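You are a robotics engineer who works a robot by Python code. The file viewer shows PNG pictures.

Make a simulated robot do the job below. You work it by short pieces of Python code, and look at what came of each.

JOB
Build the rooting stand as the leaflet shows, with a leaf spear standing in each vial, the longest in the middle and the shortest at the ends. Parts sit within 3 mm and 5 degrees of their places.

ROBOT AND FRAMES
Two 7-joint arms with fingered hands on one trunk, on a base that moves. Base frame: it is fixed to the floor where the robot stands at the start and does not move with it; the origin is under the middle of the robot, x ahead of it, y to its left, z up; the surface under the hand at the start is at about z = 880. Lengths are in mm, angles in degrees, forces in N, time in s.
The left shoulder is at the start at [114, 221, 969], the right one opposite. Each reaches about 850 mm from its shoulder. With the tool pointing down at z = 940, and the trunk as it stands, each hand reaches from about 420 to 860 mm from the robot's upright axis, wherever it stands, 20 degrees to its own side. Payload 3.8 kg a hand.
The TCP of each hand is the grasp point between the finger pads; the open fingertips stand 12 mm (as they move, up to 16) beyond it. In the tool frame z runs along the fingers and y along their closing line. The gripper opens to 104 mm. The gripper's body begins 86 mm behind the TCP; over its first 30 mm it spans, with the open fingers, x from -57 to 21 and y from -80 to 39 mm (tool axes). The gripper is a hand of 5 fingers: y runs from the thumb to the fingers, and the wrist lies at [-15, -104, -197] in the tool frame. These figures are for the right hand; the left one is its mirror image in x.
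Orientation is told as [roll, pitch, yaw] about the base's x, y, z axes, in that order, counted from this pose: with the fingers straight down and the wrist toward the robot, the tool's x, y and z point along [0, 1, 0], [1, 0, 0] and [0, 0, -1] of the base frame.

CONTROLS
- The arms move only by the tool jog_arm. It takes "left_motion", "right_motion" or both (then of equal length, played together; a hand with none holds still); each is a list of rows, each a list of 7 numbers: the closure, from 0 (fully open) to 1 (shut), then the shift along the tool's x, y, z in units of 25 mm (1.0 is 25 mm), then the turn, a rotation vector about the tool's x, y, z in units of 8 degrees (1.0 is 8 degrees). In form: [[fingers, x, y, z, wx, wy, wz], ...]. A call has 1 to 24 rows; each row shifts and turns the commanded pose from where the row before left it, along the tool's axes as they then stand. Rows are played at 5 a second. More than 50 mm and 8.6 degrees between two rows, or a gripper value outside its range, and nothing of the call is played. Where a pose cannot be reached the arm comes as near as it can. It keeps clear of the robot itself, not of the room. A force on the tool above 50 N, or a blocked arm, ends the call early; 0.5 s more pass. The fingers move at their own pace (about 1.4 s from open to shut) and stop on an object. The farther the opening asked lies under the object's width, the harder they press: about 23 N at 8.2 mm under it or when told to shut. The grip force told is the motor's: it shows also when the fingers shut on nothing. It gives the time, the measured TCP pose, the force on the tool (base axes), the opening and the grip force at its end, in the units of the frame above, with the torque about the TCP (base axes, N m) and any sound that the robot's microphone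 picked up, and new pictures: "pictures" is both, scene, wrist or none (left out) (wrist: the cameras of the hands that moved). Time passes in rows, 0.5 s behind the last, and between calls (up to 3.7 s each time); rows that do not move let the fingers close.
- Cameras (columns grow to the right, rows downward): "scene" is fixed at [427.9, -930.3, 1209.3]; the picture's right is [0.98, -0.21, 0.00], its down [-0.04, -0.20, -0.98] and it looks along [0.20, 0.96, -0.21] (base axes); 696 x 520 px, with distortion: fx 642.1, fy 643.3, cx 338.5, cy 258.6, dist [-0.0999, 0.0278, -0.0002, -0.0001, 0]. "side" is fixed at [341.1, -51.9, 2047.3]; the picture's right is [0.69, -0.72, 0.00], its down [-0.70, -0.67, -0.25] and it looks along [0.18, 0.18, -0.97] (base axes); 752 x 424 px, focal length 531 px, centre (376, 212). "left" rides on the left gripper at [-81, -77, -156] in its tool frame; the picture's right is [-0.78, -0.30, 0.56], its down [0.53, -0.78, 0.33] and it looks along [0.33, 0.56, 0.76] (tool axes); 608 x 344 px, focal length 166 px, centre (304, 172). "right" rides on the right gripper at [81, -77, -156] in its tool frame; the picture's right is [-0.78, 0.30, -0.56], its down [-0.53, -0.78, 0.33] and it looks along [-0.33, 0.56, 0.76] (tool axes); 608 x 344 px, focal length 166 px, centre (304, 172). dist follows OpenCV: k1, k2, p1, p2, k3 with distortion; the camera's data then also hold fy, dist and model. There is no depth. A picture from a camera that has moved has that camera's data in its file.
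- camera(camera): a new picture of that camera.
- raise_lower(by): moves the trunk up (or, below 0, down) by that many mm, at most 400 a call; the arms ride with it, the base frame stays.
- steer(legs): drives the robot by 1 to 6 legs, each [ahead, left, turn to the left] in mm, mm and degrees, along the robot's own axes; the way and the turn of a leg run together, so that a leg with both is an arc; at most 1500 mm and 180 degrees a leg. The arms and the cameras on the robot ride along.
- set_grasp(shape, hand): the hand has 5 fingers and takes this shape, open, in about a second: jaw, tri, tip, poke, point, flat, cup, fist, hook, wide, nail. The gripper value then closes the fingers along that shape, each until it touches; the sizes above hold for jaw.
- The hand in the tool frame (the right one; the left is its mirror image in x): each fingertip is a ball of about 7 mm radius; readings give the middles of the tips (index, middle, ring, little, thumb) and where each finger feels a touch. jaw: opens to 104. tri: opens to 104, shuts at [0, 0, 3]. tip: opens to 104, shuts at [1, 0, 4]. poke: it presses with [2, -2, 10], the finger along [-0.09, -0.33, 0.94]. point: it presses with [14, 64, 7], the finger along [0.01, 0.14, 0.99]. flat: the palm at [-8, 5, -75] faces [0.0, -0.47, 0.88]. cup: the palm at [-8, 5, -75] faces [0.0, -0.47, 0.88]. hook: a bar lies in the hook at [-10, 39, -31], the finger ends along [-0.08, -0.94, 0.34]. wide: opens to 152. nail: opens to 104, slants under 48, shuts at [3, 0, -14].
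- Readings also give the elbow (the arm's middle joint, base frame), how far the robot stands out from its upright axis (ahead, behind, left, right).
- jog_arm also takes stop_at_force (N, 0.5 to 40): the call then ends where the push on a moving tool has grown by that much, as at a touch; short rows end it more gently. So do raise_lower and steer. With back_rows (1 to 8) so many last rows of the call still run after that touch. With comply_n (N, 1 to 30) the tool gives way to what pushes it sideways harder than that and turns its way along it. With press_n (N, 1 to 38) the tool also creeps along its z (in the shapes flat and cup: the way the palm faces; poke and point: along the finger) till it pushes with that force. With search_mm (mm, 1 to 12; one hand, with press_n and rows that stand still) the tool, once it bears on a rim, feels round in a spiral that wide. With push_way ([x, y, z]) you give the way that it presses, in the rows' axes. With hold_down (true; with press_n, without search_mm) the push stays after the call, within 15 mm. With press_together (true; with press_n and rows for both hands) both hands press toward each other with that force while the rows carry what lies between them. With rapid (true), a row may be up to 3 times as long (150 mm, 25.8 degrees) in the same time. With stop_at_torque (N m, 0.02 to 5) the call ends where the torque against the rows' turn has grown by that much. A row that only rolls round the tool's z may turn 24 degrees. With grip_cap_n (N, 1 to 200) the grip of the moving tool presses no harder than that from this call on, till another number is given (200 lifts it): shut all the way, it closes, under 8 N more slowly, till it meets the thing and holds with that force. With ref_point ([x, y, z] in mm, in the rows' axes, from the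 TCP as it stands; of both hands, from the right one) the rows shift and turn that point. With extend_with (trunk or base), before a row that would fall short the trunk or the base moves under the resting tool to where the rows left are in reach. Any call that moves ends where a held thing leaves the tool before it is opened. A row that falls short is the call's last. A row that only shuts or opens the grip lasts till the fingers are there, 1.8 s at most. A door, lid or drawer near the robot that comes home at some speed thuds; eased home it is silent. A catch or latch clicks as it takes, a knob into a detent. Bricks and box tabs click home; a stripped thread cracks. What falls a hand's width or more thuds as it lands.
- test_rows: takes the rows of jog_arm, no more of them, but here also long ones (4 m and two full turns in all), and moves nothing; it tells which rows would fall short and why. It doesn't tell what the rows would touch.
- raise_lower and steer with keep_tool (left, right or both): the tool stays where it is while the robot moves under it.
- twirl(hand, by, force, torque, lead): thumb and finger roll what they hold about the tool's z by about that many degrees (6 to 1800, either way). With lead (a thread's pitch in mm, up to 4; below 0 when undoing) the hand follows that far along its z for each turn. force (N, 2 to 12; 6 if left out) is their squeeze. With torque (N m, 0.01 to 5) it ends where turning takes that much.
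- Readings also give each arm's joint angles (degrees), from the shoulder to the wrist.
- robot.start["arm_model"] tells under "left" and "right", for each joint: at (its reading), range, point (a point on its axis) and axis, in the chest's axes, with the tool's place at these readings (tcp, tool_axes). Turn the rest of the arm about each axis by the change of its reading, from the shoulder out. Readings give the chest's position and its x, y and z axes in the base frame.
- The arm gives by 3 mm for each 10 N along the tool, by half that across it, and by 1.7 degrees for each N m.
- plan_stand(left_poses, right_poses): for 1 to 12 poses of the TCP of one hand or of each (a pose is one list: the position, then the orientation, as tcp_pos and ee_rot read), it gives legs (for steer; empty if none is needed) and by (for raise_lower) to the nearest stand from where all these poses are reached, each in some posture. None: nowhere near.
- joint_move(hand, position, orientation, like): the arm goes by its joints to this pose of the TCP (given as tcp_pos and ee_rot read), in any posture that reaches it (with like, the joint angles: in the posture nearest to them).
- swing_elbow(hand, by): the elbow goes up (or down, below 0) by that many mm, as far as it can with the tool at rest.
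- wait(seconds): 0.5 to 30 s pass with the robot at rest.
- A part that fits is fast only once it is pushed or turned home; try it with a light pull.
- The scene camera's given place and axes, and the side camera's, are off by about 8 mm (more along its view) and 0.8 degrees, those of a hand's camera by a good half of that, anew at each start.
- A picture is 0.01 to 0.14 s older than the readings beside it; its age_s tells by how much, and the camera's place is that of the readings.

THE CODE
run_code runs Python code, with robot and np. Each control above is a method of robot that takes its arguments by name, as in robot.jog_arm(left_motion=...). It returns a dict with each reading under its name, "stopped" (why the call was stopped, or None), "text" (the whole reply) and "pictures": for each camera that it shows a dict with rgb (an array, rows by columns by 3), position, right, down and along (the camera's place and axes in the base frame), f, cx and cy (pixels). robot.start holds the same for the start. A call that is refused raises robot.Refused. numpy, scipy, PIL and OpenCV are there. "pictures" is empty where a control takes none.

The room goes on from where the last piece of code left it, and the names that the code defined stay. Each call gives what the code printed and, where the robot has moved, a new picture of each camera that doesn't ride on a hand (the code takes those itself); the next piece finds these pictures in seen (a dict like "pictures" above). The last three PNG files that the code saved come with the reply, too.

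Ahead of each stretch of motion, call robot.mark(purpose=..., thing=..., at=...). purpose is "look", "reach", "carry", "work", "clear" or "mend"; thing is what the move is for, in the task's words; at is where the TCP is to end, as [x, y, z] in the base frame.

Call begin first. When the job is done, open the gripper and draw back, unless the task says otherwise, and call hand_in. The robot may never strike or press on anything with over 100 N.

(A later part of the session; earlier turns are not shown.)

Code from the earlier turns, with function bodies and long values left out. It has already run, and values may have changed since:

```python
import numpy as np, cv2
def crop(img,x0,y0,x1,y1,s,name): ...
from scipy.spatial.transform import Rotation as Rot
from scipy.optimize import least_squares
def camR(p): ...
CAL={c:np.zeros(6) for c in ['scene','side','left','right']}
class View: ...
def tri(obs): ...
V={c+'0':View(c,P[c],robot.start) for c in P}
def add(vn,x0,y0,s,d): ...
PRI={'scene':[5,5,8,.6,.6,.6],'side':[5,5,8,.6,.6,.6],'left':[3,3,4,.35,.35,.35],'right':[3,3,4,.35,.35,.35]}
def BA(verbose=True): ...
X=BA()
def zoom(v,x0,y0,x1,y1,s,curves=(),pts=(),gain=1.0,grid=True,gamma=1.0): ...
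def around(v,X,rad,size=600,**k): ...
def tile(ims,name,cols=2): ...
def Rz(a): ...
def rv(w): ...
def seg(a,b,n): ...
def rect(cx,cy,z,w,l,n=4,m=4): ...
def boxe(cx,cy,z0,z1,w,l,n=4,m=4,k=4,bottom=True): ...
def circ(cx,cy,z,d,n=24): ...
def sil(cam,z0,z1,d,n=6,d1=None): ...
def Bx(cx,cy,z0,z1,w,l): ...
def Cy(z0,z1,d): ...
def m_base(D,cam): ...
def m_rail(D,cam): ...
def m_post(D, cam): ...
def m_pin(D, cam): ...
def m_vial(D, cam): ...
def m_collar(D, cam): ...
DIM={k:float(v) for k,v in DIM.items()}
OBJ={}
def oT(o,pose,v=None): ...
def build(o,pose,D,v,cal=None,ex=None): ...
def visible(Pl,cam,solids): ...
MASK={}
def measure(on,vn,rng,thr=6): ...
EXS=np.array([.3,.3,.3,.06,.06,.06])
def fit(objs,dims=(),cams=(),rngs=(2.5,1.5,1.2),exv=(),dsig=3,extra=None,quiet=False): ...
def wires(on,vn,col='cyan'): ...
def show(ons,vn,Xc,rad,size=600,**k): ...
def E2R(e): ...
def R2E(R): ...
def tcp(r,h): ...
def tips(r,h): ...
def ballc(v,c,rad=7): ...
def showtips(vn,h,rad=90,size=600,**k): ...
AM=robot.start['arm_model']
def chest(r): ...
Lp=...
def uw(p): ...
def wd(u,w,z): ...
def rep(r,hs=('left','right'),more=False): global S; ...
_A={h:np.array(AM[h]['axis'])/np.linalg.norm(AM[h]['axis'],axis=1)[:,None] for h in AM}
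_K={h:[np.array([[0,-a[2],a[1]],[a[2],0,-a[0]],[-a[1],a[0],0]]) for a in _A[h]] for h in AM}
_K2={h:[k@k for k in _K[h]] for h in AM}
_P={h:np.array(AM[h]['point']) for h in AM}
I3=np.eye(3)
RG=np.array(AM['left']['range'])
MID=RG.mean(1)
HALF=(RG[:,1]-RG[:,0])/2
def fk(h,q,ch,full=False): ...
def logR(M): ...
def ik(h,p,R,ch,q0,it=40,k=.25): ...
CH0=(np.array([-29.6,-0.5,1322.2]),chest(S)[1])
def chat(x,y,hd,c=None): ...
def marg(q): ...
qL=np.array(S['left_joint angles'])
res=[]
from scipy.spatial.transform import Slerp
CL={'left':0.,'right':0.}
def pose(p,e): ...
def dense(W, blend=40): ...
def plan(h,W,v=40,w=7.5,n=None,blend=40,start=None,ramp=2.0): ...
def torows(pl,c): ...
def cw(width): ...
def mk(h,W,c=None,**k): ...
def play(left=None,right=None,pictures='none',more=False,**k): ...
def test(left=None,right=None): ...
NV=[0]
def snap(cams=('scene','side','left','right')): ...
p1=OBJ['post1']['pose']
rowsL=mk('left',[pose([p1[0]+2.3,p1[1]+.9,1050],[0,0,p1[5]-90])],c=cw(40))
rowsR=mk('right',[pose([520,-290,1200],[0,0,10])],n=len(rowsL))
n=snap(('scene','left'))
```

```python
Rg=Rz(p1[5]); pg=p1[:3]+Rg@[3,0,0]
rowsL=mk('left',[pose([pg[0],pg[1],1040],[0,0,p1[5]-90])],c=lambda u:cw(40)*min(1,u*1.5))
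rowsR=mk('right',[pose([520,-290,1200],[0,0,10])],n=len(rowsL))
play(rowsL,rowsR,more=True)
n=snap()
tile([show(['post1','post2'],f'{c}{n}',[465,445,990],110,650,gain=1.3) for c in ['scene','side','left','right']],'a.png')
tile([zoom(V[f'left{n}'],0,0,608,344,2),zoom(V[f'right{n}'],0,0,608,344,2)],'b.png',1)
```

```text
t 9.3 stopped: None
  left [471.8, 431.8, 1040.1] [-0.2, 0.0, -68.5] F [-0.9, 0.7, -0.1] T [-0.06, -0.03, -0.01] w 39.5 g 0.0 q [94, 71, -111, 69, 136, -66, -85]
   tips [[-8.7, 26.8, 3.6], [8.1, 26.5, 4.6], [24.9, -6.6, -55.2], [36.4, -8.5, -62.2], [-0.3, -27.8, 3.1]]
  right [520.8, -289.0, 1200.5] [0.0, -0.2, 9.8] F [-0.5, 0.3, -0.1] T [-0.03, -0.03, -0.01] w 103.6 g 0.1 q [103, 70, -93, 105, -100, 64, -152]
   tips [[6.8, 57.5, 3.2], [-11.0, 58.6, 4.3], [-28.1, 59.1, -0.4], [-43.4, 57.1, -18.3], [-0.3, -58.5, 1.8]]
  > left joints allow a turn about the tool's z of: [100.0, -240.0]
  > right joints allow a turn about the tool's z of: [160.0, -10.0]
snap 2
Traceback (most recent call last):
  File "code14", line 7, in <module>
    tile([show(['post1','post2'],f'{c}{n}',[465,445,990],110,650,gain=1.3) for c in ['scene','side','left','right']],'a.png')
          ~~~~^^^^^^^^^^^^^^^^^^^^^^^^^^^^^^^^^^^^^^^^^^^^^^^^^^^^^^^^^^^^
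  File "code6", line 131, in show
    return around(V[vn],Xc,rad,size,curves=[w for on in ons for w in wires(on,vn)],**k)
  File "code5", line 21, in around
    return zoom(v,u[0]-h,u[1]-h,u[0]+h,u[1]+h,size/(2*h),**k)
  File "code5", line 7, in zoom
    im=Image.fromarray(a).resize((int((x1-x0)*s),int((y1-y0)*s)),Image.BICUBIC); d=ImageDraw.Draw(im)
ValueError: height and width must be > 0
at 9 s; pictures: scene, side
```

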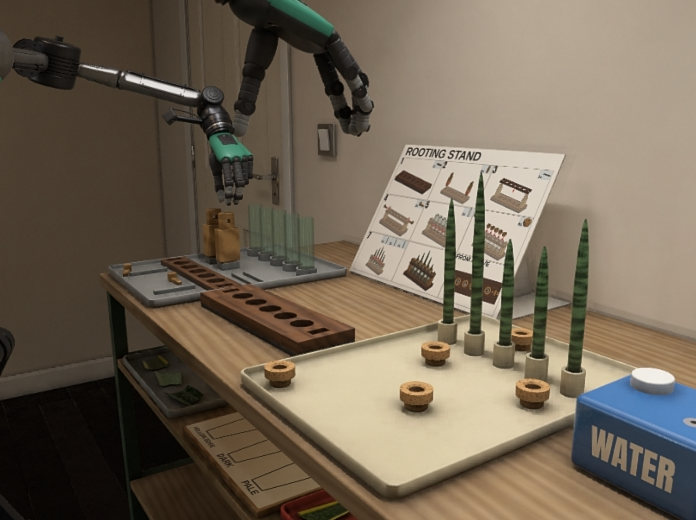

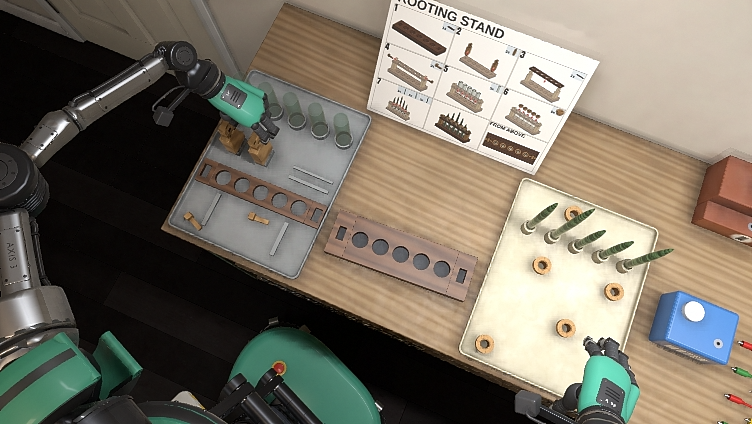

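```python
tile([show(['post1','post2'],f'{c}{n}',[465,445,990],110,650,gain=1.3) for c in ['scene','side','left']]+[showtips('scene2','left',90,650,gain=1.7)],'a.png')
tile([zoom(V[f'{c}{n}'],0,0,608,344,2.2,curves=[w for on in (['base','rail','pinA'] if c=='left' else ['base','k1','k2','k3','k4']) for w in wires(on,f'{c}{n}')]) for c in ['left','right']],'b.png',1)
```

```text
at 9 s; pictures: a.png, b.png
```

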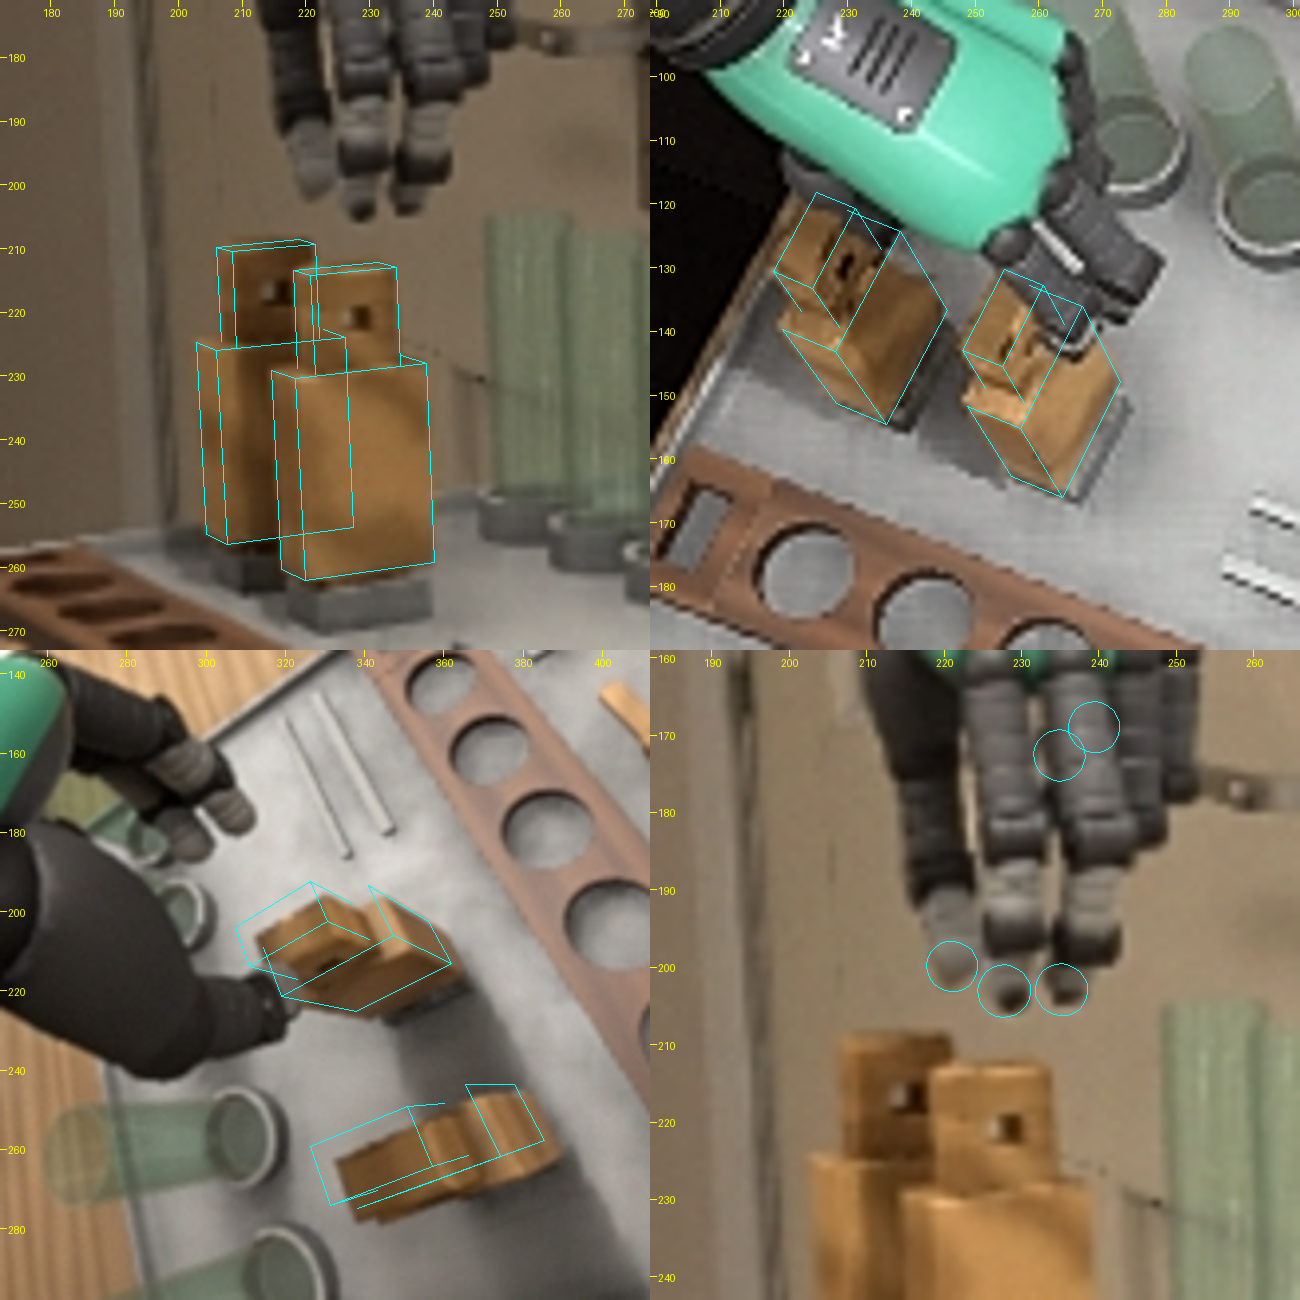

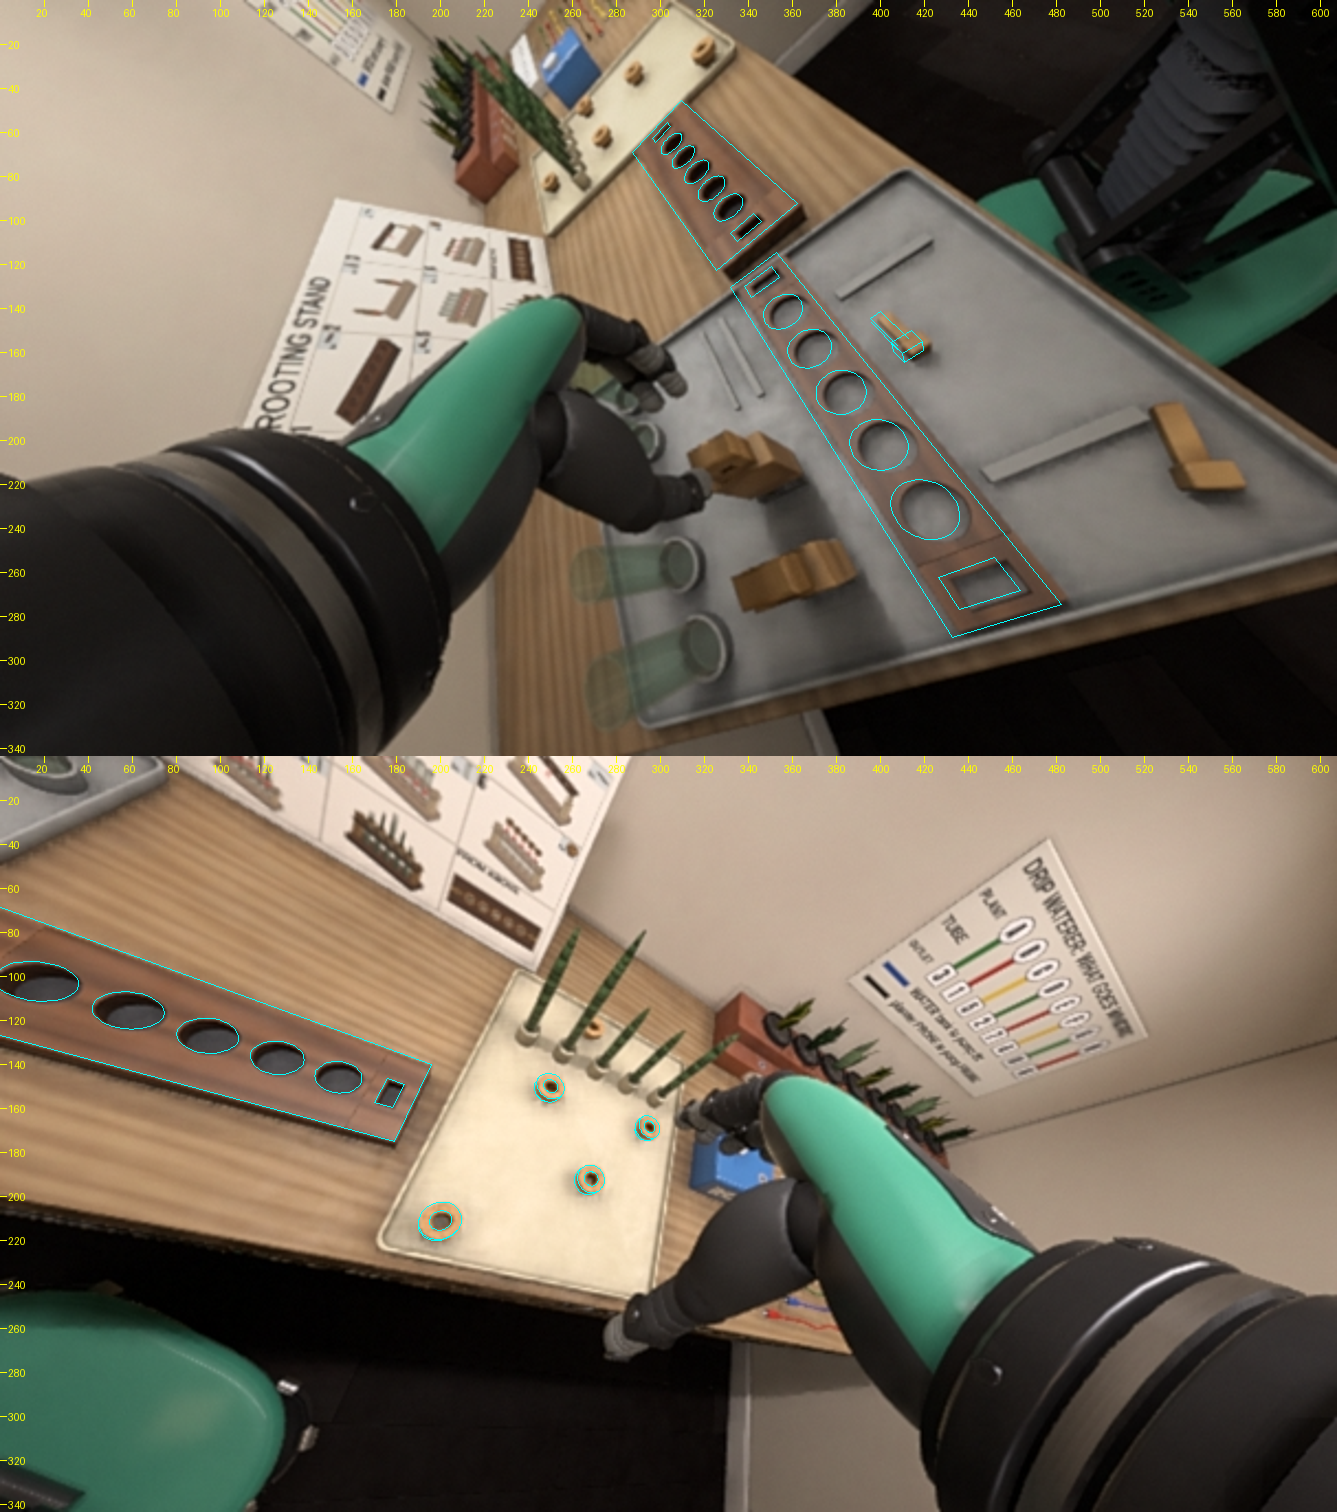

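```python
add('left2',0,0,1,dict(r5=(359.1,142.3),r4=(371.5,159.2),r3=(386.1,178.9),r2=(402.3,202.7),r1=(424,232.7)))
add('left2',0,0,2.2,dict(k1=(705,48),k3=(633,70),k2=(602,133),k5=(551,179),lTR=(335,199),lBR=(553,239)))
add('right2',0,0,2.2,dict(t1=(577,927-756),t2=(644,931-756),t3=(649,1008-756),t4=(686,1031-756),t5=(738,1035-756),k1=(440,1221-756),k2=(550,1087-756),k3=(590,1179-756),k4=(648,1127-756),b2=(129,1011-756),b3=(208,1036-756),b4=(278,1058-756),b5=(339,1077-756),mR=(390,1092-756)))
X_old=dict(X); X=BA(False); print(CAL)
dd=np.mean([X[k]-X_old[k] for k in ['b1','b3','b5']],0); print('shift base',dd)
def near_shift(p):
    ks=list(X_old); w=np.array([1/(30+np.linalg.norm(X_old[k]-p))**3 for k in ks]); return (w[:,None]*np.array([X[k]-X_old[k] for k in ks])).sum(0)/w.sum()
for o in OBJ.values(): o['pose'][:3]+=near_shift(o['pose'][:3])
OBJ['base']['views']+=['side2','left2','right2']; OBJ['rail']['views']+=['left2','side2']
for k in ['pinA','pinB']: OBJ[k]['views']+=['left2']
for k in ['post1','post2']: OBJ[k]['views']=['scene0','left0','left2','side2']
for i in range(1,5): OBJ[f'k{i}']['views']+=['right2']
MASK['side2']=[[(200,80),(285,80),(282,140),(262,146),(255,130),(240,127),(222,117)]]
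MASK['left2']=[[(240,170),(300,185),(318,210),(326,222),(300,245),(240,230)]]
import time; t0=time.time()
fit(['base','rail','post1','post2','pinA','pinB','k1','k2','k3','k4'],dims=['bw','bl','ms','hs','rw','rl','ph','pw','pt','th','tw','tt','kw','kl','kh','nw','nh','nl'],cams=list(CAL),exv=['left0','left2','right0','right2'],rngs=(2,1.2))
print(time.time()-t0)
tile([show(['post1','post2','rail'],'left2',[465,445,970],110,650,gain=1.3),show(['pinB'],'left2',OBJ['pinB']['pose'][:3],60,650,gain=1.3),showtips('left2','left',60,650,gain=1.7),showtips('scene2','left',60,650,gain=1.7)],'a.png')
```

```text
{'scene': array([-4.22,  3.63, -0.3 , -0.45, -0.05,  0.52]), 'side': array([-7.15,  2.55,  7.35,  0.21, -0.08, -0.06]), 'left': array([-2.87,  3.27, -2.42, -0.38, -0.21,  0.57]), 'right': array([-0.42, -6.58,  0.05, -0.08,  0.11,  0.28])}
shift base [-1.24  5.01 -0.8 ]
base [519.25  56.62 907.99   0.     0.    24.3 ] sd [0.78 0.71 1.83 0.12]
rail [403.2  379.38 900.07   0.     0.    22.08] sd [0.61 0.68 1.84 0.13]
post1 [468.53 437.02 907.35   0.     0.    20.34] sd [0.62 0.69 1.93 0.52]
post2 [443.56 502.13 907.43   0.     0.    20.82] sd [0.68 0.72 1.95 0.46]
pinA [352.48 352.54 888.5    0.     0.    24.19] sd [0.66 0.75 1.86 0.65]
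pinB [254.22 453.28 887.91   0.     0.    -3.13] sd [0.79 0.88 1.88 0.54]
k1 [ 504.65 -197.59  912.01    0.      0.      0.  ] sd [1.16 0.96 1.84]
k2 [ 713.18 -177.43  912.24    0.      0.      0.  ] sd [1.18 0.99 1.87]
k3 [ 646.17 -297.67  912.21    0.      0.      0.  ] sd [1.35 1.07 1.85]
k4 [ 776.03 -323.13  912.36    0.      0.      0.  ] sd [1.45 1.17 1.88]
{'bw': np.float64(99.4), 'bl': np.float64(318.0), 'ms': np.float64(274.8), 'hs': np.float64(46.8), 'rw': np.float64(55.5), 'rl': np.float64(313.5), 'ph': np.float64(67.8), 'pw': np.float64(47.0), 'pt': np.float64(21.7), 'th': np.float64(33.1), 'tw': np.float64(29.7), 'tt': np.float64(15.9), 'kw': np.float64(14.7), 'kl': np.float64(11.7), 'kh': np.float64(16.9), 'nw': np.float64(9.4), 'nh': np.float64(6.9), 'nl': np.float64(31.5)}
scene [-1.63 -0.64 -1.26 -0.76 -0.19  0.45] sd [2.49 2.13 1.89 0.08 0.11 0.1 ]
side [-2.88 -2.07  7.75 -0.12 -0.26 -0.2 ] sd [2.14 3.16 2.15 0.16 0.1  0.11]
left [-1.72  4.73 -3.36 -0.24 -0.16  0.51] sd [1.16 0.97 1.49 0.09 0.1  0.11]
right [-1.51 -3.93  0.67  0.17  0.17  0.23] sd [1.45 1.67 1.66 0.17 0.12 0.13]
[('base', 'scene0', 219, 0.09), ('base', 'side0', 97, 0.19), ('base', 'left0', 214, 0.17), ('base', 'right0', 216, 0.17), ('base', 'side2', 220, 0.28), ('base', 'left2', 213, 0.33), ('base', 'right2', 185, 0.08), ('rail', 'scene0', 207, 0.17), ('rail', 'side0', 136, 0.21), ('rail', 'left0', 202, 0.3), ('rail', 'right0', 69, 0.18), ('rail', 'left2', 207, 0.28), ('rail', 'side2', 209, 0.19), ('post1', 'scene0', 76, 0.25), ('post1', 'left0', 43, 0.2), ('post1', 'left2', 61, 0.19), ('post1', 'side2', 57, 0.24), ('post2', 'scene0', 54, 0.21), ('post2', 'left0', 30, 0.17), ('post2', 'left2', 61, 0.23), ('post2', 'side2', 62, 0.27), ('pinA', 'scene0', 52, 0.14), ('pinA', 'side0', 57, 0.23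), ('pinA', 'left0', 57, 0.27), ('pinA', 'left2', 49, 0.41), ('pinB', 'scene0', 53, 0.24), ('pinB', 'side0', 58, 0.2), ('pinB', 'left0', 51, 0.17), ('pinB', 'left2', 41, 0.32), ('k1', 'scene0', 77, 0.17), ('k1', 'side0', 21, 0.2), ('k1', 'right2', 59, 0.29), ('k2', 'scene0', 75, 0.19), ('k2', 'side0', 61, 0.16), ('k2', 'right2', 65, 0.21), ('k3', 'scene0', 76, 0.19), ('k3', 'side0', 61, 0.19), ('k3', 'right2', 61, 0.28), ('k4', 'scene0', 75, 0.18), ('k4', 'side0', 61, 0.16), ('k4', 'right2', 70, 0.24)]
52.39920353889465
at 9 s; pictures: a.png
```

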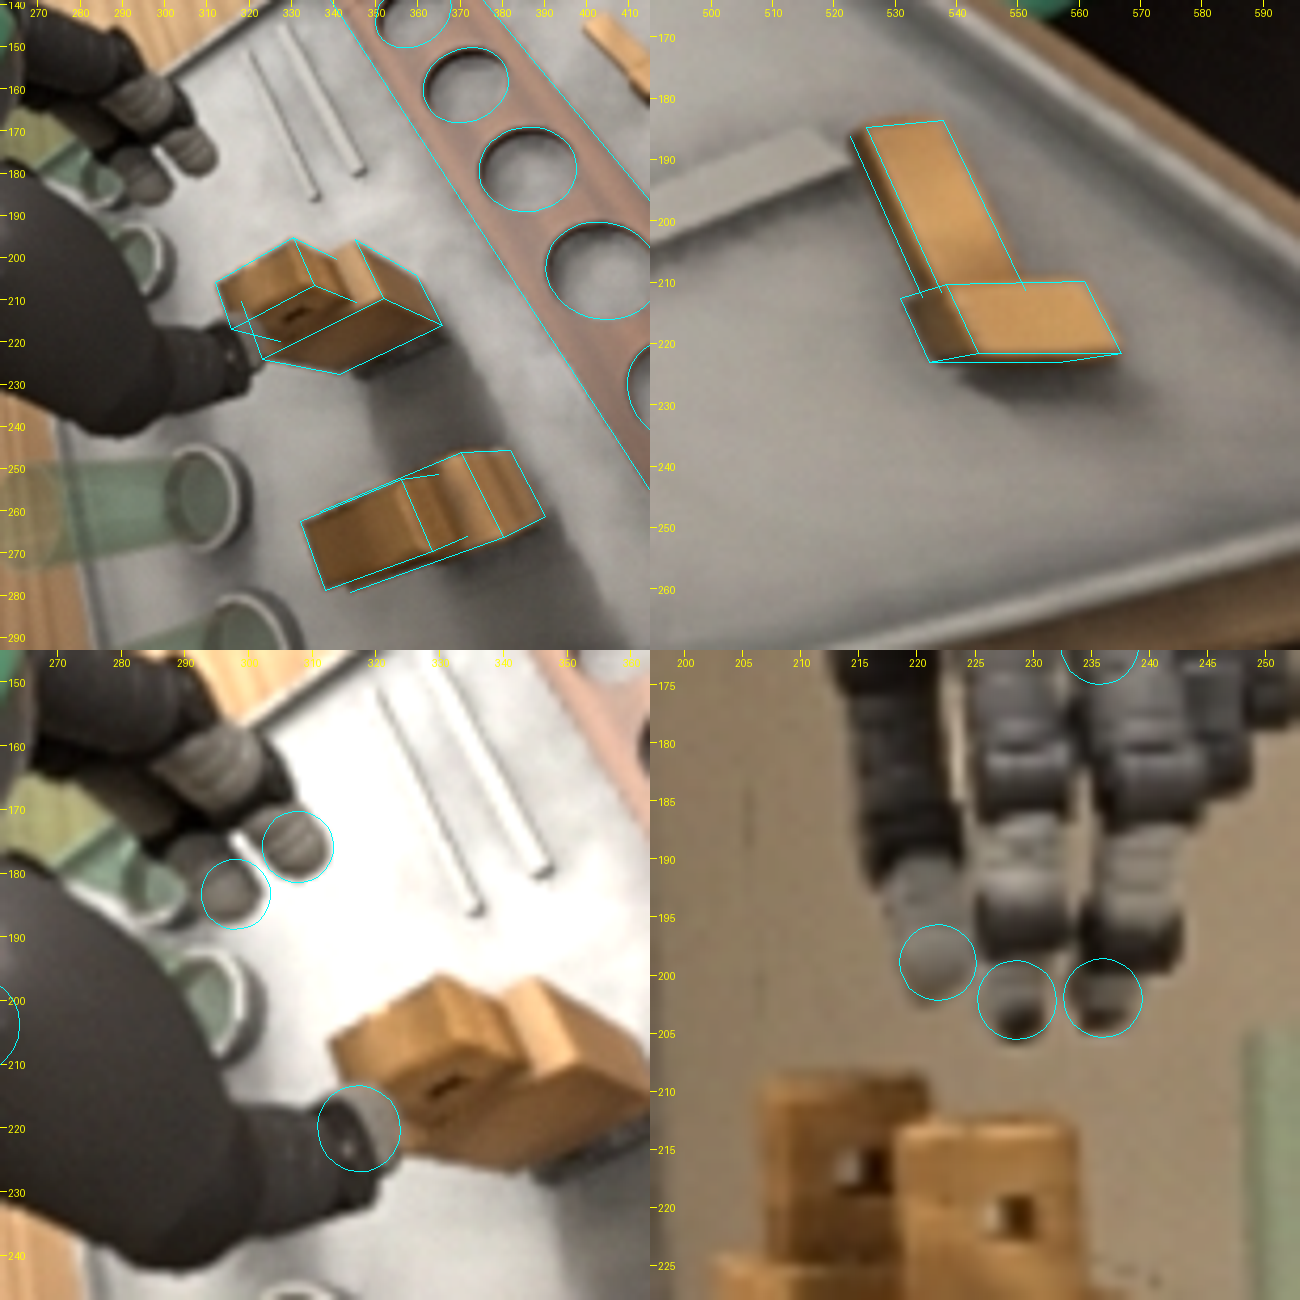

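```python
p1=OBJ['post1']['pose'].copy(); Rg=Rz(20.7); pg=p1[:3]+Rg@[3,0,0]
robot.mark(purpose='reach',thing='first post',at=[pg[0],pg[1],969.5])
e=[0,0,20.7-90]
rows=mk('left',[pose([pg[0],pg[1]+.5,1015],e),pose([pg[0]-.2,pg[1]+.5,969.5],e)],v=20)
play(rows)
r=play([[.9,0,0,0,0,0,0]],more=True)
print(r['text'])
n=snap(('scene','left'))
tile([show(['post1','post2'],f'left{n}',[465,445,960],100,650,gain=1.3),show(['post1'],f'scene{n}',[465,445,960],100,650,gain=1.5)],'a.png')
```

```text
t 10.9 stopped: None
  left [470.5, 438.2, 970.0] [-0.3, 0.0, -68.9] F [0.5, 0.7, -0.2] T [-0.02, 0.0, 0.02] w 39.5 g 0.0 q [86, 66, -114, 62, 144, -62, -95]
  > left joints allow a turn about the tool's z of: [50.0, -40.0]
t 12.3 stopped: None
  left [470.3, 438.3, 969.9] [-0.2, 0.0, -68.8] F [-0.5, 0.3, -0.2] T [0.01, 0.01, -0.01] w 17.3 g 21.9 q [86, 66, -114, 62, 144, -62, -95]
   tips [[-8.0, 15.9, 4.2], [8.8, 17.1, 3.1], [24.5, -6.9, -60.7], [36.2, -7.8, -67.0], [0.1, -14.8, 2.7]]
  > left_mean force: [-0.3, -0.11, 0.27]
  > left_touch: [[-8.3, 10.9, 3.5], [8.6, 11.3, 2.6], -, -, [-0.7, -10.8, 2.5]]
  > right_mean force: [0.25, -0.24, 0.05]
  > left joints allow a turn about the tool's z of: [50.0, -40.0]
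clock: 12.3
left_tcp_pos: [470.3, 438.3, 969.9]
left_ee_rot: [-0.2, 0.0, -68.8]
left_ft_force: [-0.5, 0.3, -0.2]
left_mean force: [-0.3, -0.11, 0.27]
left_ft_torque: [0.01, 0.01, -0.01]
left_width: 17.3
left_finger_force: 21.9
left_shape: tri
left_fingertips: [[-8.0, 15.9, 4.2], [8.8, 17.1, 3.1], [24.5, -6.9, -60.7], [36.2, -7.8, -67.0], [0.1, -14.8, 2.7]]
left_touch: [[-8.3, 10.9, 3.5], [8.6, 11.3, 2.6], -, -, [-0.7, -10.8, 2.5]]
left_joint angles: [86.2, 66.3, -114.0, 62.0, 143.9, -61.5, -95.0]
left_elbow: [153.7, 476.7, 1302.6]
right_tcp_pos: [520.9, -288.6, 1200.6]
right_ee_rot: [0.0, -0.2, 9.8]
right_ft_force: [-0.2, 0.3, 0.6]
right_mean force: [0.25, -0.24, 0.05]
right_ft_torque: [0.01, -0.01, 0.02]
right_width: 103.6
right_finger_force: 0.0
right_shape: jaw
right_fingertips: [[6.8, 57.5, 3.2], [-11.0, 58.6, 4.3], [-28.1, 59.1, -0.4], [-43.4, 57.1, -18.3], [-0.3, -58.5, 1.8]]
right_joint angles: [102.9, 70.1, -92.6, 105.1, -100.3, 64.1, -151.7]
right_elbow: [138.4, -484.2, 1350.4]
left joints allow a turn about the tool's z of: [50.0, -40.0]
trunk travel left (down, up): [-395.0, 61.0]
robot x, y, heading: [3.1, 1.1, 0.2]
stands out: [599.0, 317.0, 603.0, 552.0]
chest position: [-25.2, 0.6, 1326.1]
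chest axes: [[0.9999, 0.0, -0.0111], [0.0, 1.0, 0.0], [0.0111, 0.0, 0.9999]]
snap 3
at 12 s; pictures: scene, side, a.png
```

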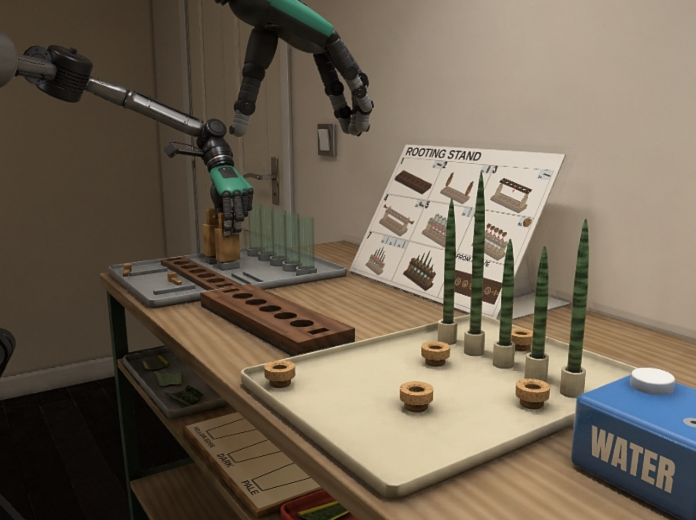

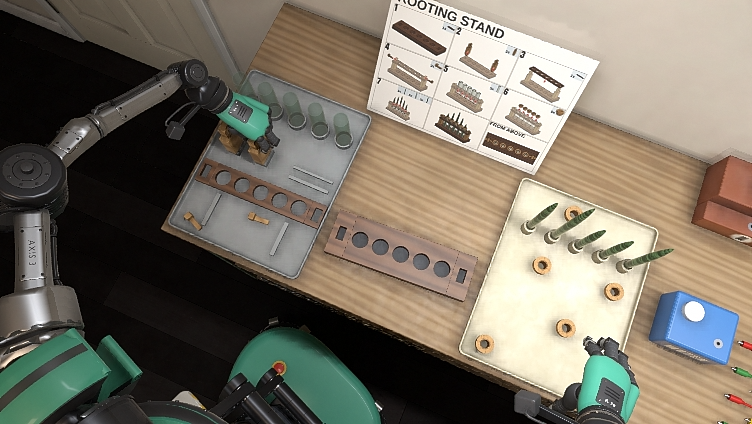

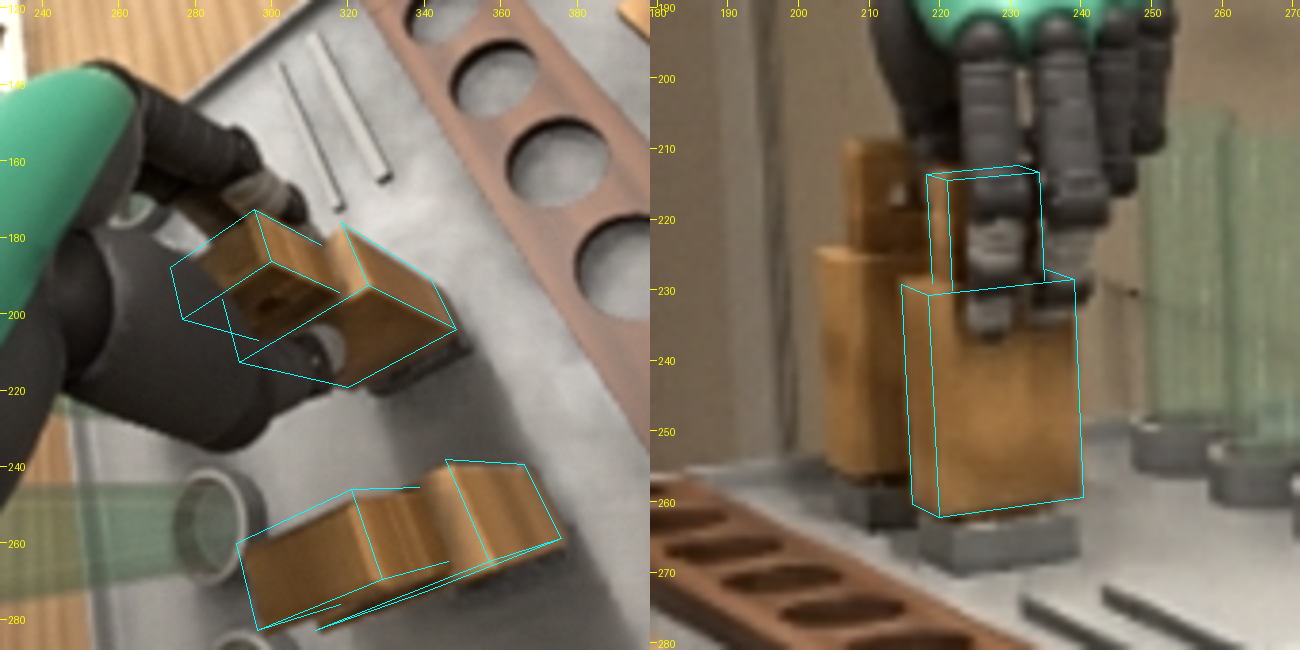

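```python
def OT(on): return oT(None,OBJ[on]['pose'])
def inhand(on,h,r=None):
    p,R=tcp(r or S,h); Ro,to=OT(on); return R.T@Ro,R.T@(to-p)
def setfromhand(on,h,G,r=None):
    p,R=tcp(r or S,h); OBJ[on]['pose']=np.r_[p+R@G[1],Rot.from_matrix(R@G[0]).as_euler('xyz',degrees=True)]
def toolfor(G,to,Ro):
    R=Ro@G[0].T; return (np.array(to,float)-R@G[1],R)
def onbase(x,y,z): R,t=OT('base'); return t+R@np.array([x,y,z],float)
G=inhand('post1','left'); print(G)
Rb=OT('base')[0]
tgt=toolfor(G,onbase(0,-DIM['ms']/2,30),Rb); print(tgt[0],R2E(tgt[1]))
p,R=tcp(S,'left')
robot.mark(purpose='carry',thing='first post',at=toolfor(G,onbase(0,-DIM['ms']/2,0),Rb)[0].tolist())
rows=mk('left',[(p+[0,0,62],R),(tgt[0]+[0,0,30],tgt[1]),tgt],v=[18,42,20],blend=[30,25])
test(rows)
```

```text
(array([[ 1.  ,  0.02, -0.  ],
       [ 0.02, -1.  , -0.  ],
       [-0.  , -0.  , -1.  ]]), array([-1.9 ,  0.55, 62.56]))
[ 577.48  -67.2  1000.54] [ -0.2    0.   -64.84]
[20] every row is in reach
left fingertips at the last pose, as now bent (base frame): [[575.0, -85.0, 996.0], [591.0, -78.0, 997.0], [596.0, -51.0, 1061.0], [605.0, -45.0, 1067.0], [570.0, -54.0, 998.0]]
at 12 s; pictures: scene, side
```

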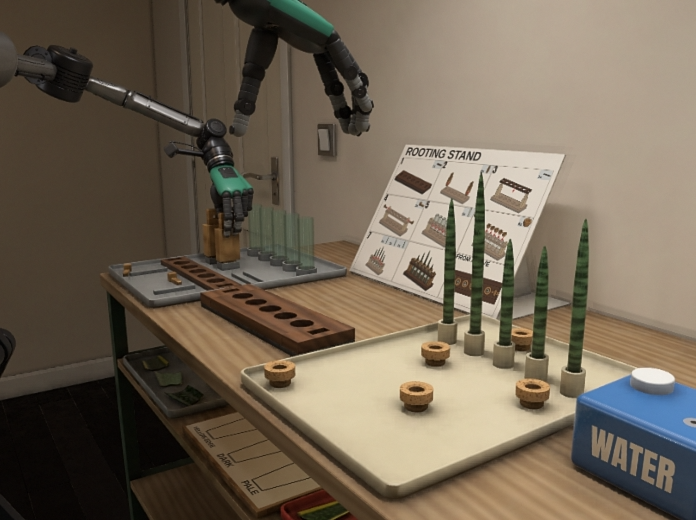

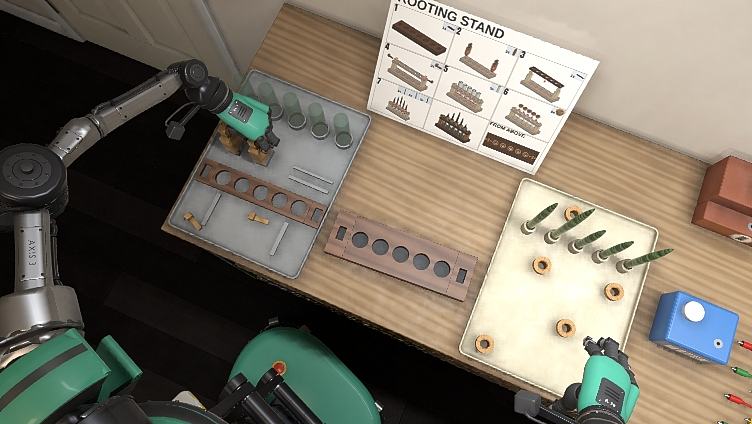

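```python
play(rows,more=True)
setfromhand('post1','left',G)
n=snap()
c0=onbase(0,-DIM['ms']/2,40)
tile([show(['post1','base'],f'{c}{n}',c0,70,650,gain=1.3) for c in ['scene','side','left','right']],'a.png')
```

```text
t 17.0 stopped: None
  left [576.8, -66.7, 999.6] [0.3, 0.0, -65.2] F [0.3, 0.3, -1.5] T [0.0, -0.01, 0.0] w 16.8 g 18.6 q [90, 7, -116, 54, 127, -35, -34]
   tips [[-9.7, 15.0, 3.0], [7.7, 16.2, 3.3], [24.5, -3.1, -66.4], [36.6, -5.3, -70.5], [-0.3, -15.4, 2.6]]
  > left_touch: [[-9.2, 11.2, 3.9], [7.1, 11.1, 3.3], -, -, [0.6, -11.0, 1.5]]
  > left joints allow a turn about the tool's z of: [20.0, -20.0]
snap 4
at 17 s; pictures: scene, side, a.png
```

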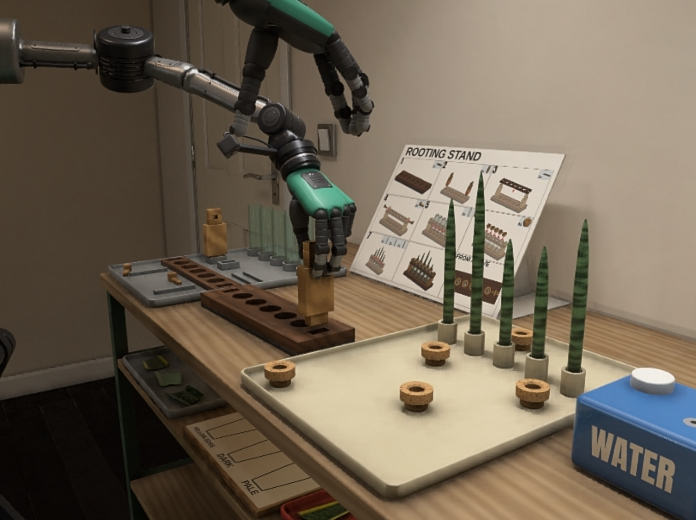

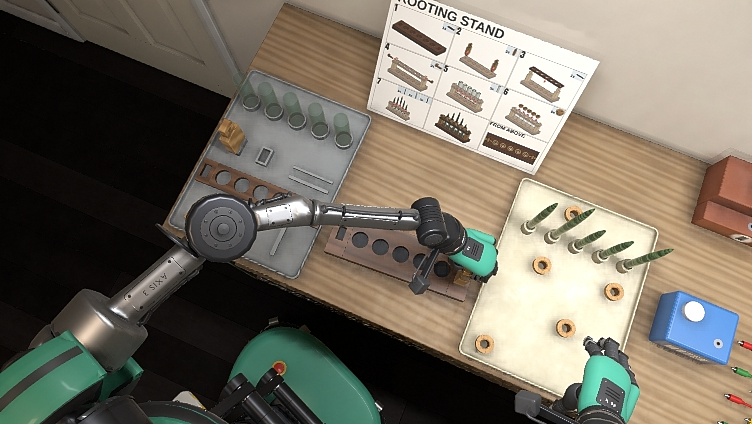

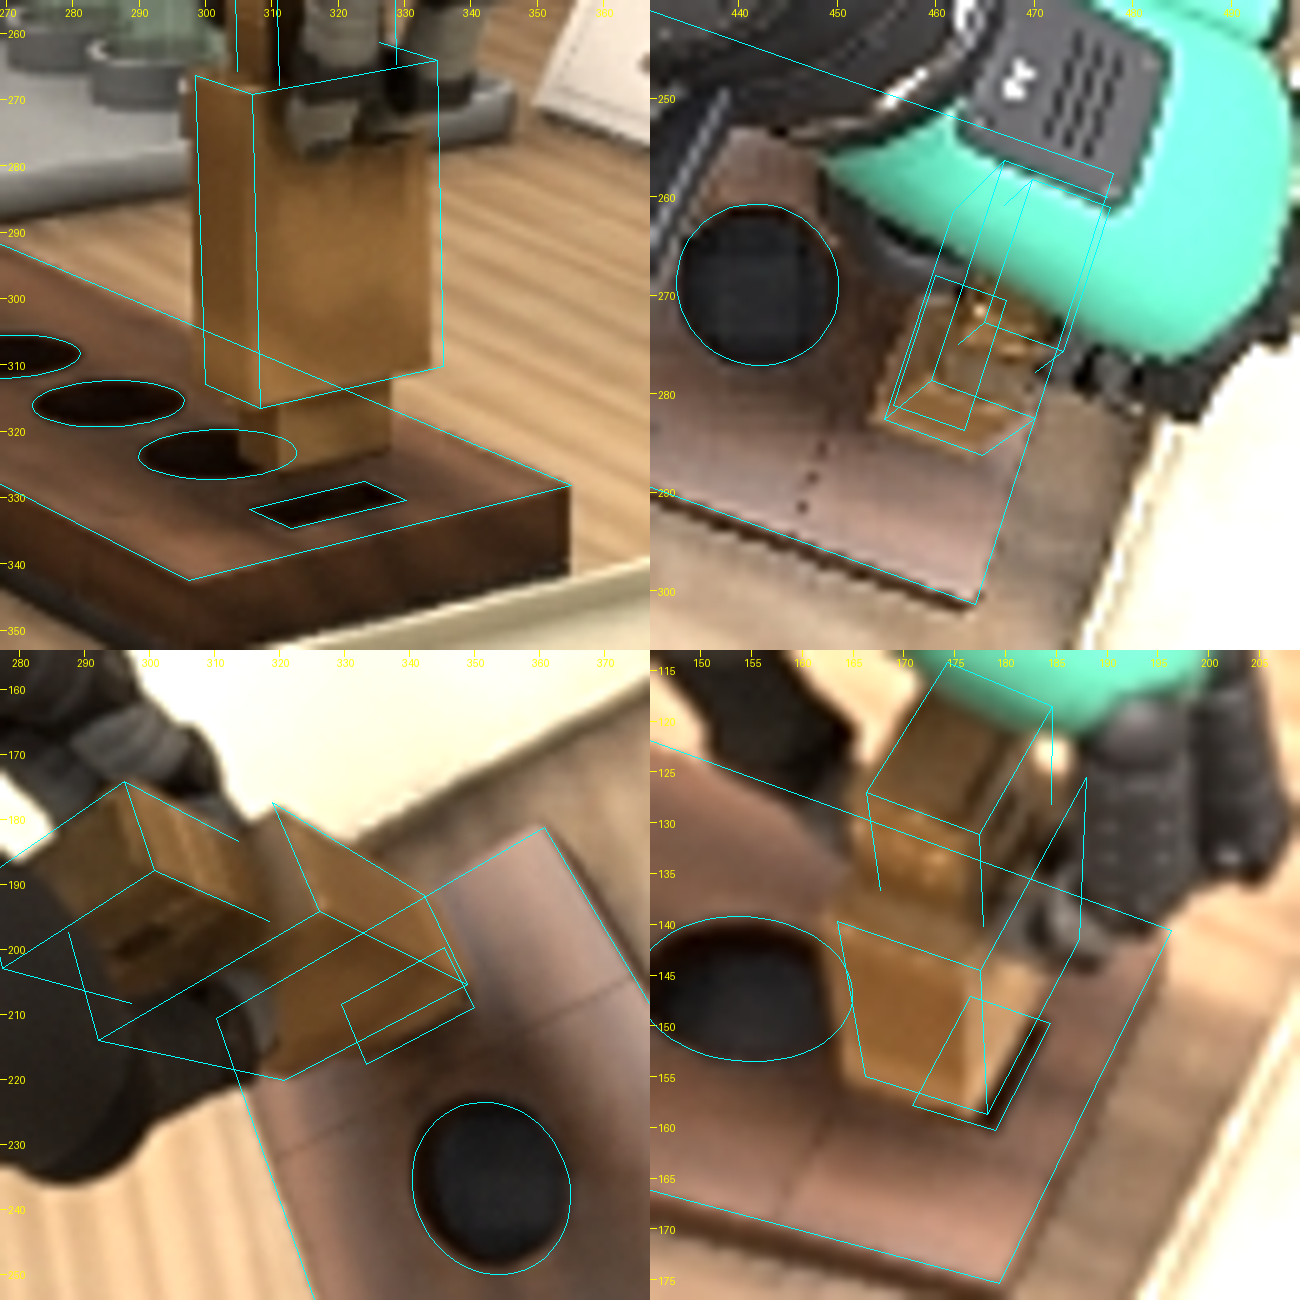

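```python
DIM.update(bt=16.,bu=29.,bv=15.)
def m_post2(D,cam):
    e,s=m_post(D,cam)
    e+=rect(0,0,-D['bt'],D['bu'],D['bv'],5,3)+[seg((a*D['bu']/2,b*D['bv']/2,-D['bt']),(a*D['bu']/2,b*D['bv']/2,0),4) for a in(-1,1) for b in(-1,1)]
    return e,s+[Bx(0,0,-D['bt'],0,D['bu'],D['bv'])]
def fit(objs,dims=(),cams=(),rngs=(2.5,1.5,1.2),exv=(),dsig=3,extra=None,quiet=False,exs=None):
    exs=EXS if exs is None else np.array(exs)
    for rng in rngs:
        M=[m for on in objs for vn in OBJ[on]['views'] for m in [measure(on,vn,rng)] if m and len(m['idx'])]
        sl={};x0=[]
        for on in objs: fr=OBJ[on].get('free',[0,1,2,5]); sl[on]=(len(x0),fr); x0+=list(np.array(OBJ[on]['pose'])[fr])
        d0=len(x0); x0+=[DIM[k] for k in dims]; c0=len(x0)
        for c in cams: x0+=list(CAL[c])
        e0=len(x0)
        for vn in exv: x0+=list(V[vn].ex)
        x0=np.array(x0); C1={};C2={}
        def un(x):
            po={}
            for on,(i,fr) in sl.items(): p=np.array(OBJ[on]['pose'],float); p[fr]=x[i:i+len(fr)]; po[on]=p
            D=dict(DIM); D.update(zip(dims,x[d0:c0])); cal=dict(CAL); cal.update({c:x[c0+6*i:c0+6*i+6] for i,c in enumerate(cams)})
            return po,D,cal,{vn:x[e0+6*i:e0+6*i+6] for i,vn in enumerate(exv)}
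        def f(x,split=False):
            po,D,cal,ex=un(x); r=[]; dk=x[d0:c0].tobytes()
            for j,m in enumerate(M):
                v=V[m['vn']]; xe=ex.get(m['vn'],v.ex); key=(j,dk,po[m['on']].tobytes(),cal[v.name].tobytes(),xe.tobytes())
                if key not in C2:
                    o=OBJ[m['on']]
                    if (j,dk) not in C1: C1[j,dk]=np.vstack([q[0] for q in build(o,o['pose'],D,v)[0]])[m['idx']]
                    R,t=oT(o,po[m['on']]); C2[key]=((v.proj(C1[j,dk]@R.T+t,cal[v.name],xe)-m['uv'])*m['n']).sum(1)
                q=C2[key]; r.append(q if split else m['w']*np.sign(q)*np.sqrt(np.log1p((q/.4)**2))*.7)
            if split: return r
            r.append((x[:d0]-x0[:d0])/10); r.append((x[d0:c0]-x0[d0:c0])/dsig)
            for c in cams: r.append(cal[c]/PRI[c])
            for vn in exv: r.append(ex[vn]/exs)
            if extra: r.append(extra(po,D,cal,ex))
            return np.concatenate(r)
        s=least_squares(f,x0,x_scale='jac',max_nfev=15); po,D,cal,ex=un(s.x); rs=f(s.x,True)
        for on in objs: OBJ[on]['pose']=po[on]
        DIM.update({k:float(v) for k,v in D.items()}); CAL.update({c:np.array(cal[c]) for c in cams})
        for vn in exv: V[vn].ex=np.array(ex[vn])
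    if not quiet:
        sd=np.sqrt(np.diag(np.linalg.pinv(s.jac.T@s.jac)))
        for on in objs:
            i,fr=sl[on]
            if fr: print(on,OBJ[on]['pose'],'sd',sd[i:i+len(fr)])
        if dims: print({k:round(DIM[k],1) for k in dims})
        for i,c in enumerate(cams): print(c,CAL[c],'sd',sd[c0+6*i:c0+6*i+6])
        for vn in exv: print(vn,V[vn].ex)
        print(' '.join(f"{m['on']}/{m['vn']}:{len(r)},{np.median(abs(r)):.2f}" for m,r in zip(M,rs)))
OBJ['held']=dict(model=m_post2,pose=OBJ['post1']['pose']+[-1,2.5,0,0,0,0],views=['scene4','side4','left4','right4'],free=[0,1,2,3,4,5])
OBJ['post1']['pose']=p1.copy(); OBJ['post1']['views']=['scene0','left0','left2','side2']
MASK[('held','scene4')]=[[(311,230),(345,230),(345,279),(311,280)]]
MASK[('held','side4')]=[[(440,240),(500,240),(500,285),(472,279),(471,272),(448,262)]]
MASK[('held','left4')]=[[(260,180),(285,186),(297,207),(315,204),(322,214),(316,224),(260,240)]]
MASK[('held','right4')]=[[(160,100),(215,100),(215,150),(185,146),(179,140),(182,124),(170,118)]]
MASK[('base','left4')]=[[(240,150),(320,172),(345,190),(352,208),(322,224),(295,240),(240,240)]]
MASK[('base','right4')]=[[(120,80),(215,100),(215,150),(188,150),(178,160),(162,158),(160,135),(120,115)]]
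OBJ['base']['views']=['scene0','left0','right0','side2','left2','right2','left4','right4']
OBJ['rail']['views']=['scene0','left0','left2','side2','left3']; OBJ['post2']['views']+=['left3']
MASK['left3']=[[(240,170),(280,180),(295,205),(318,205),(320,220),(290,238),(240,230)]]
t0=time.time()
fit(['held'],dims=['bt','bu','bv'],rngs=(2.5,1.5),quiet=True)
fit(['base','rail','post1','post2','pinA','pinB','k1','k2','k3','k4','held'],dims=['bt','bu','bv'],cams=list(CAL),exv=['left0','left2','left3','left4','right0','right2','right4'],rngs=(2,1.2))
print(time.time()-t0)
def relbase(on,pt=(0,0,0)):
    Rb,tb=OT('base');Ro,to=OT(on); return (to+Ro@np.array(pt,float)-tb)@Rb, Rot.from_matrix(Rb.T@Ro).as_euler('xyz',degrees=True)
print(relbase('held',(0,0,-DIM['bt'])),-DIM['ms']/2, inhand('held','left'))
tile([show(['held','base'],f'{c}{n}',c0,70,650,gain=1.3) for c in ['scene','side','left','right']],'a.png')
```

```text
base [518.87  56.52 907.41   0.     0.    24.36] sd [0.51 0.54 1.76 0.06]
rail [402.35 379.79 899.19   0.     0.    22.11] sd [0.51 0.56 1.78 0.07]
post1 [467.92 437.63 906.39   0.     0.    20.38] sd [0.52 0.59 1.82 0.5 ]
post2 [442.88 502.88 906.39   0.     0.    20.42] sd [0.54 0.58 1.83 0.25]
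pinA [351.65 352.79 887.67   0.     0.    24.19] sd [0.53 0.6  1.79 0.63]
pinB [253.03 453.54 887.07   0.     0.    -2.38] sd [0.58 0.62 1.8  0.43]
k1 [ 504.47 -197.79  911.67    0.      0.      0.  ] sd [0.64 0.63 1.77]
k2 [ 713.1  -177.42  911.69    0.      0.      0.  ] sd [0.66 0.65 1.8 ]
k3 [ 646.11 -297.76  911.82    0.      0.      0.  ] sd [0.7  0.66 1.78]
k4 [ 776.1  -323.12  911.87    0.      0.      0.  ] sd [0.77 0.72 1.81]
held [573.17 -66.36 936.43   0.18  -0.08  22.97] sd [0.58 0.6  1.79 0.18 0.22 0.51]
{'bt': 16.7, 'bu': 29.0, 'bv': 16.7}
scene [-0.87 -1.09 -1.52 -0.82 -0.25  0.47] sd [1.25 1.99 1.31 0.07 0.06 0.09]
side [-2.32 -1.07  7.27 -0.09 -0.31 -0.25] sd [1.97 2.8  1.8  0.14 0.09 0.05]
left [-1.72  5.14 -3.38 -0.31 -0.12  0.45] sd [1.08 0.82 1.42 0.06 0.08 0.06]
right [-1.64 -3.73  0.9   0.2   0.16  0.19] sd [1.2  1.42 1.53 0.14 0.1  0.1 ]
left0 [ 0.12  0.03 -0.02 -0.04  0.01 -0.  ]
left2 [ 0.15  0.02 -0.29  0.05  0.04  0.02]
left3 [-0.48 -0.48  0.43  0.05 -0.1  -0.03]
left4 [ 0.19  0.48 -0.14 -0.07  0.05  0.02]
right0 [ 0.02  0.26  0.01 -0.07  0.01 -0.05]
right2 [-0.03 -0.17 -0.01  0.04 -0.    0.03]
right4 [-0.   -0.13  0.01  0.04 -0.    0.03]
base/scene0:219,0.09 base/left0:214,0.17 base/right0:216,0.17 base/side2:220,0.29 base/left2:214,0.44 base/right2:185,0.07 base/left4:101,0.16 base/right4:150,0.07 rail/scene0:207,0.18 rail/left0:202,0.31 rail/left2:206,0.21 rail/side2:209,0.16 rail/left3:199,0.23 post1/scene0:76,0.22 post1/left0:43,0.22 post1/left2:63,0.21 post1/side2:58,0.25 post2/scene0:54,0.19 post2/left0:30,0.18 post2/left2:59,0.32 post2/side2:63,0.25 post2/left3:71,0.29 pinA/scene0:52,0.19 pinA/side0:56,0.26 pinA/left0:57,0.26 pinA/left2:50,0.40 pinB/scene0:54,0.25 pinB/side0:57,0.20 pinB/left0:50,0.21 pinB/left2:54,0.37 k1/scene0:77,0.18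 k1/side0:21,0.30 k1/right2:59,0.29 k2/scene0:75,0.17 k2/side0:61,0.15 k2/right2:65,0.19 k3/scene0:76,0.19 k3/side0:61,0.18 k3/right2:61,0.29 k4/scene0:75,0.17 k4/side0:61,0.16 k4/right2:70,0.21 held/scene4:67,0.19 held/side4:47,0.20 held/left4:55,0.25 held/right4:57,0.18
8.303922176361084
(array([  -1.19, -134.29,   12.31]), array([ 0.18, -0.08, -1.39])) -137.39291806841192 (array([[ 1.  ,  0.03,  0.  ],
       [ 0.03, -1.  ,  0.  ],
       [ 0.  , -0.  , -1.  ]]), array([-3.49, -1.83, 63.15]))
at 17 s; pictures: a.png
```

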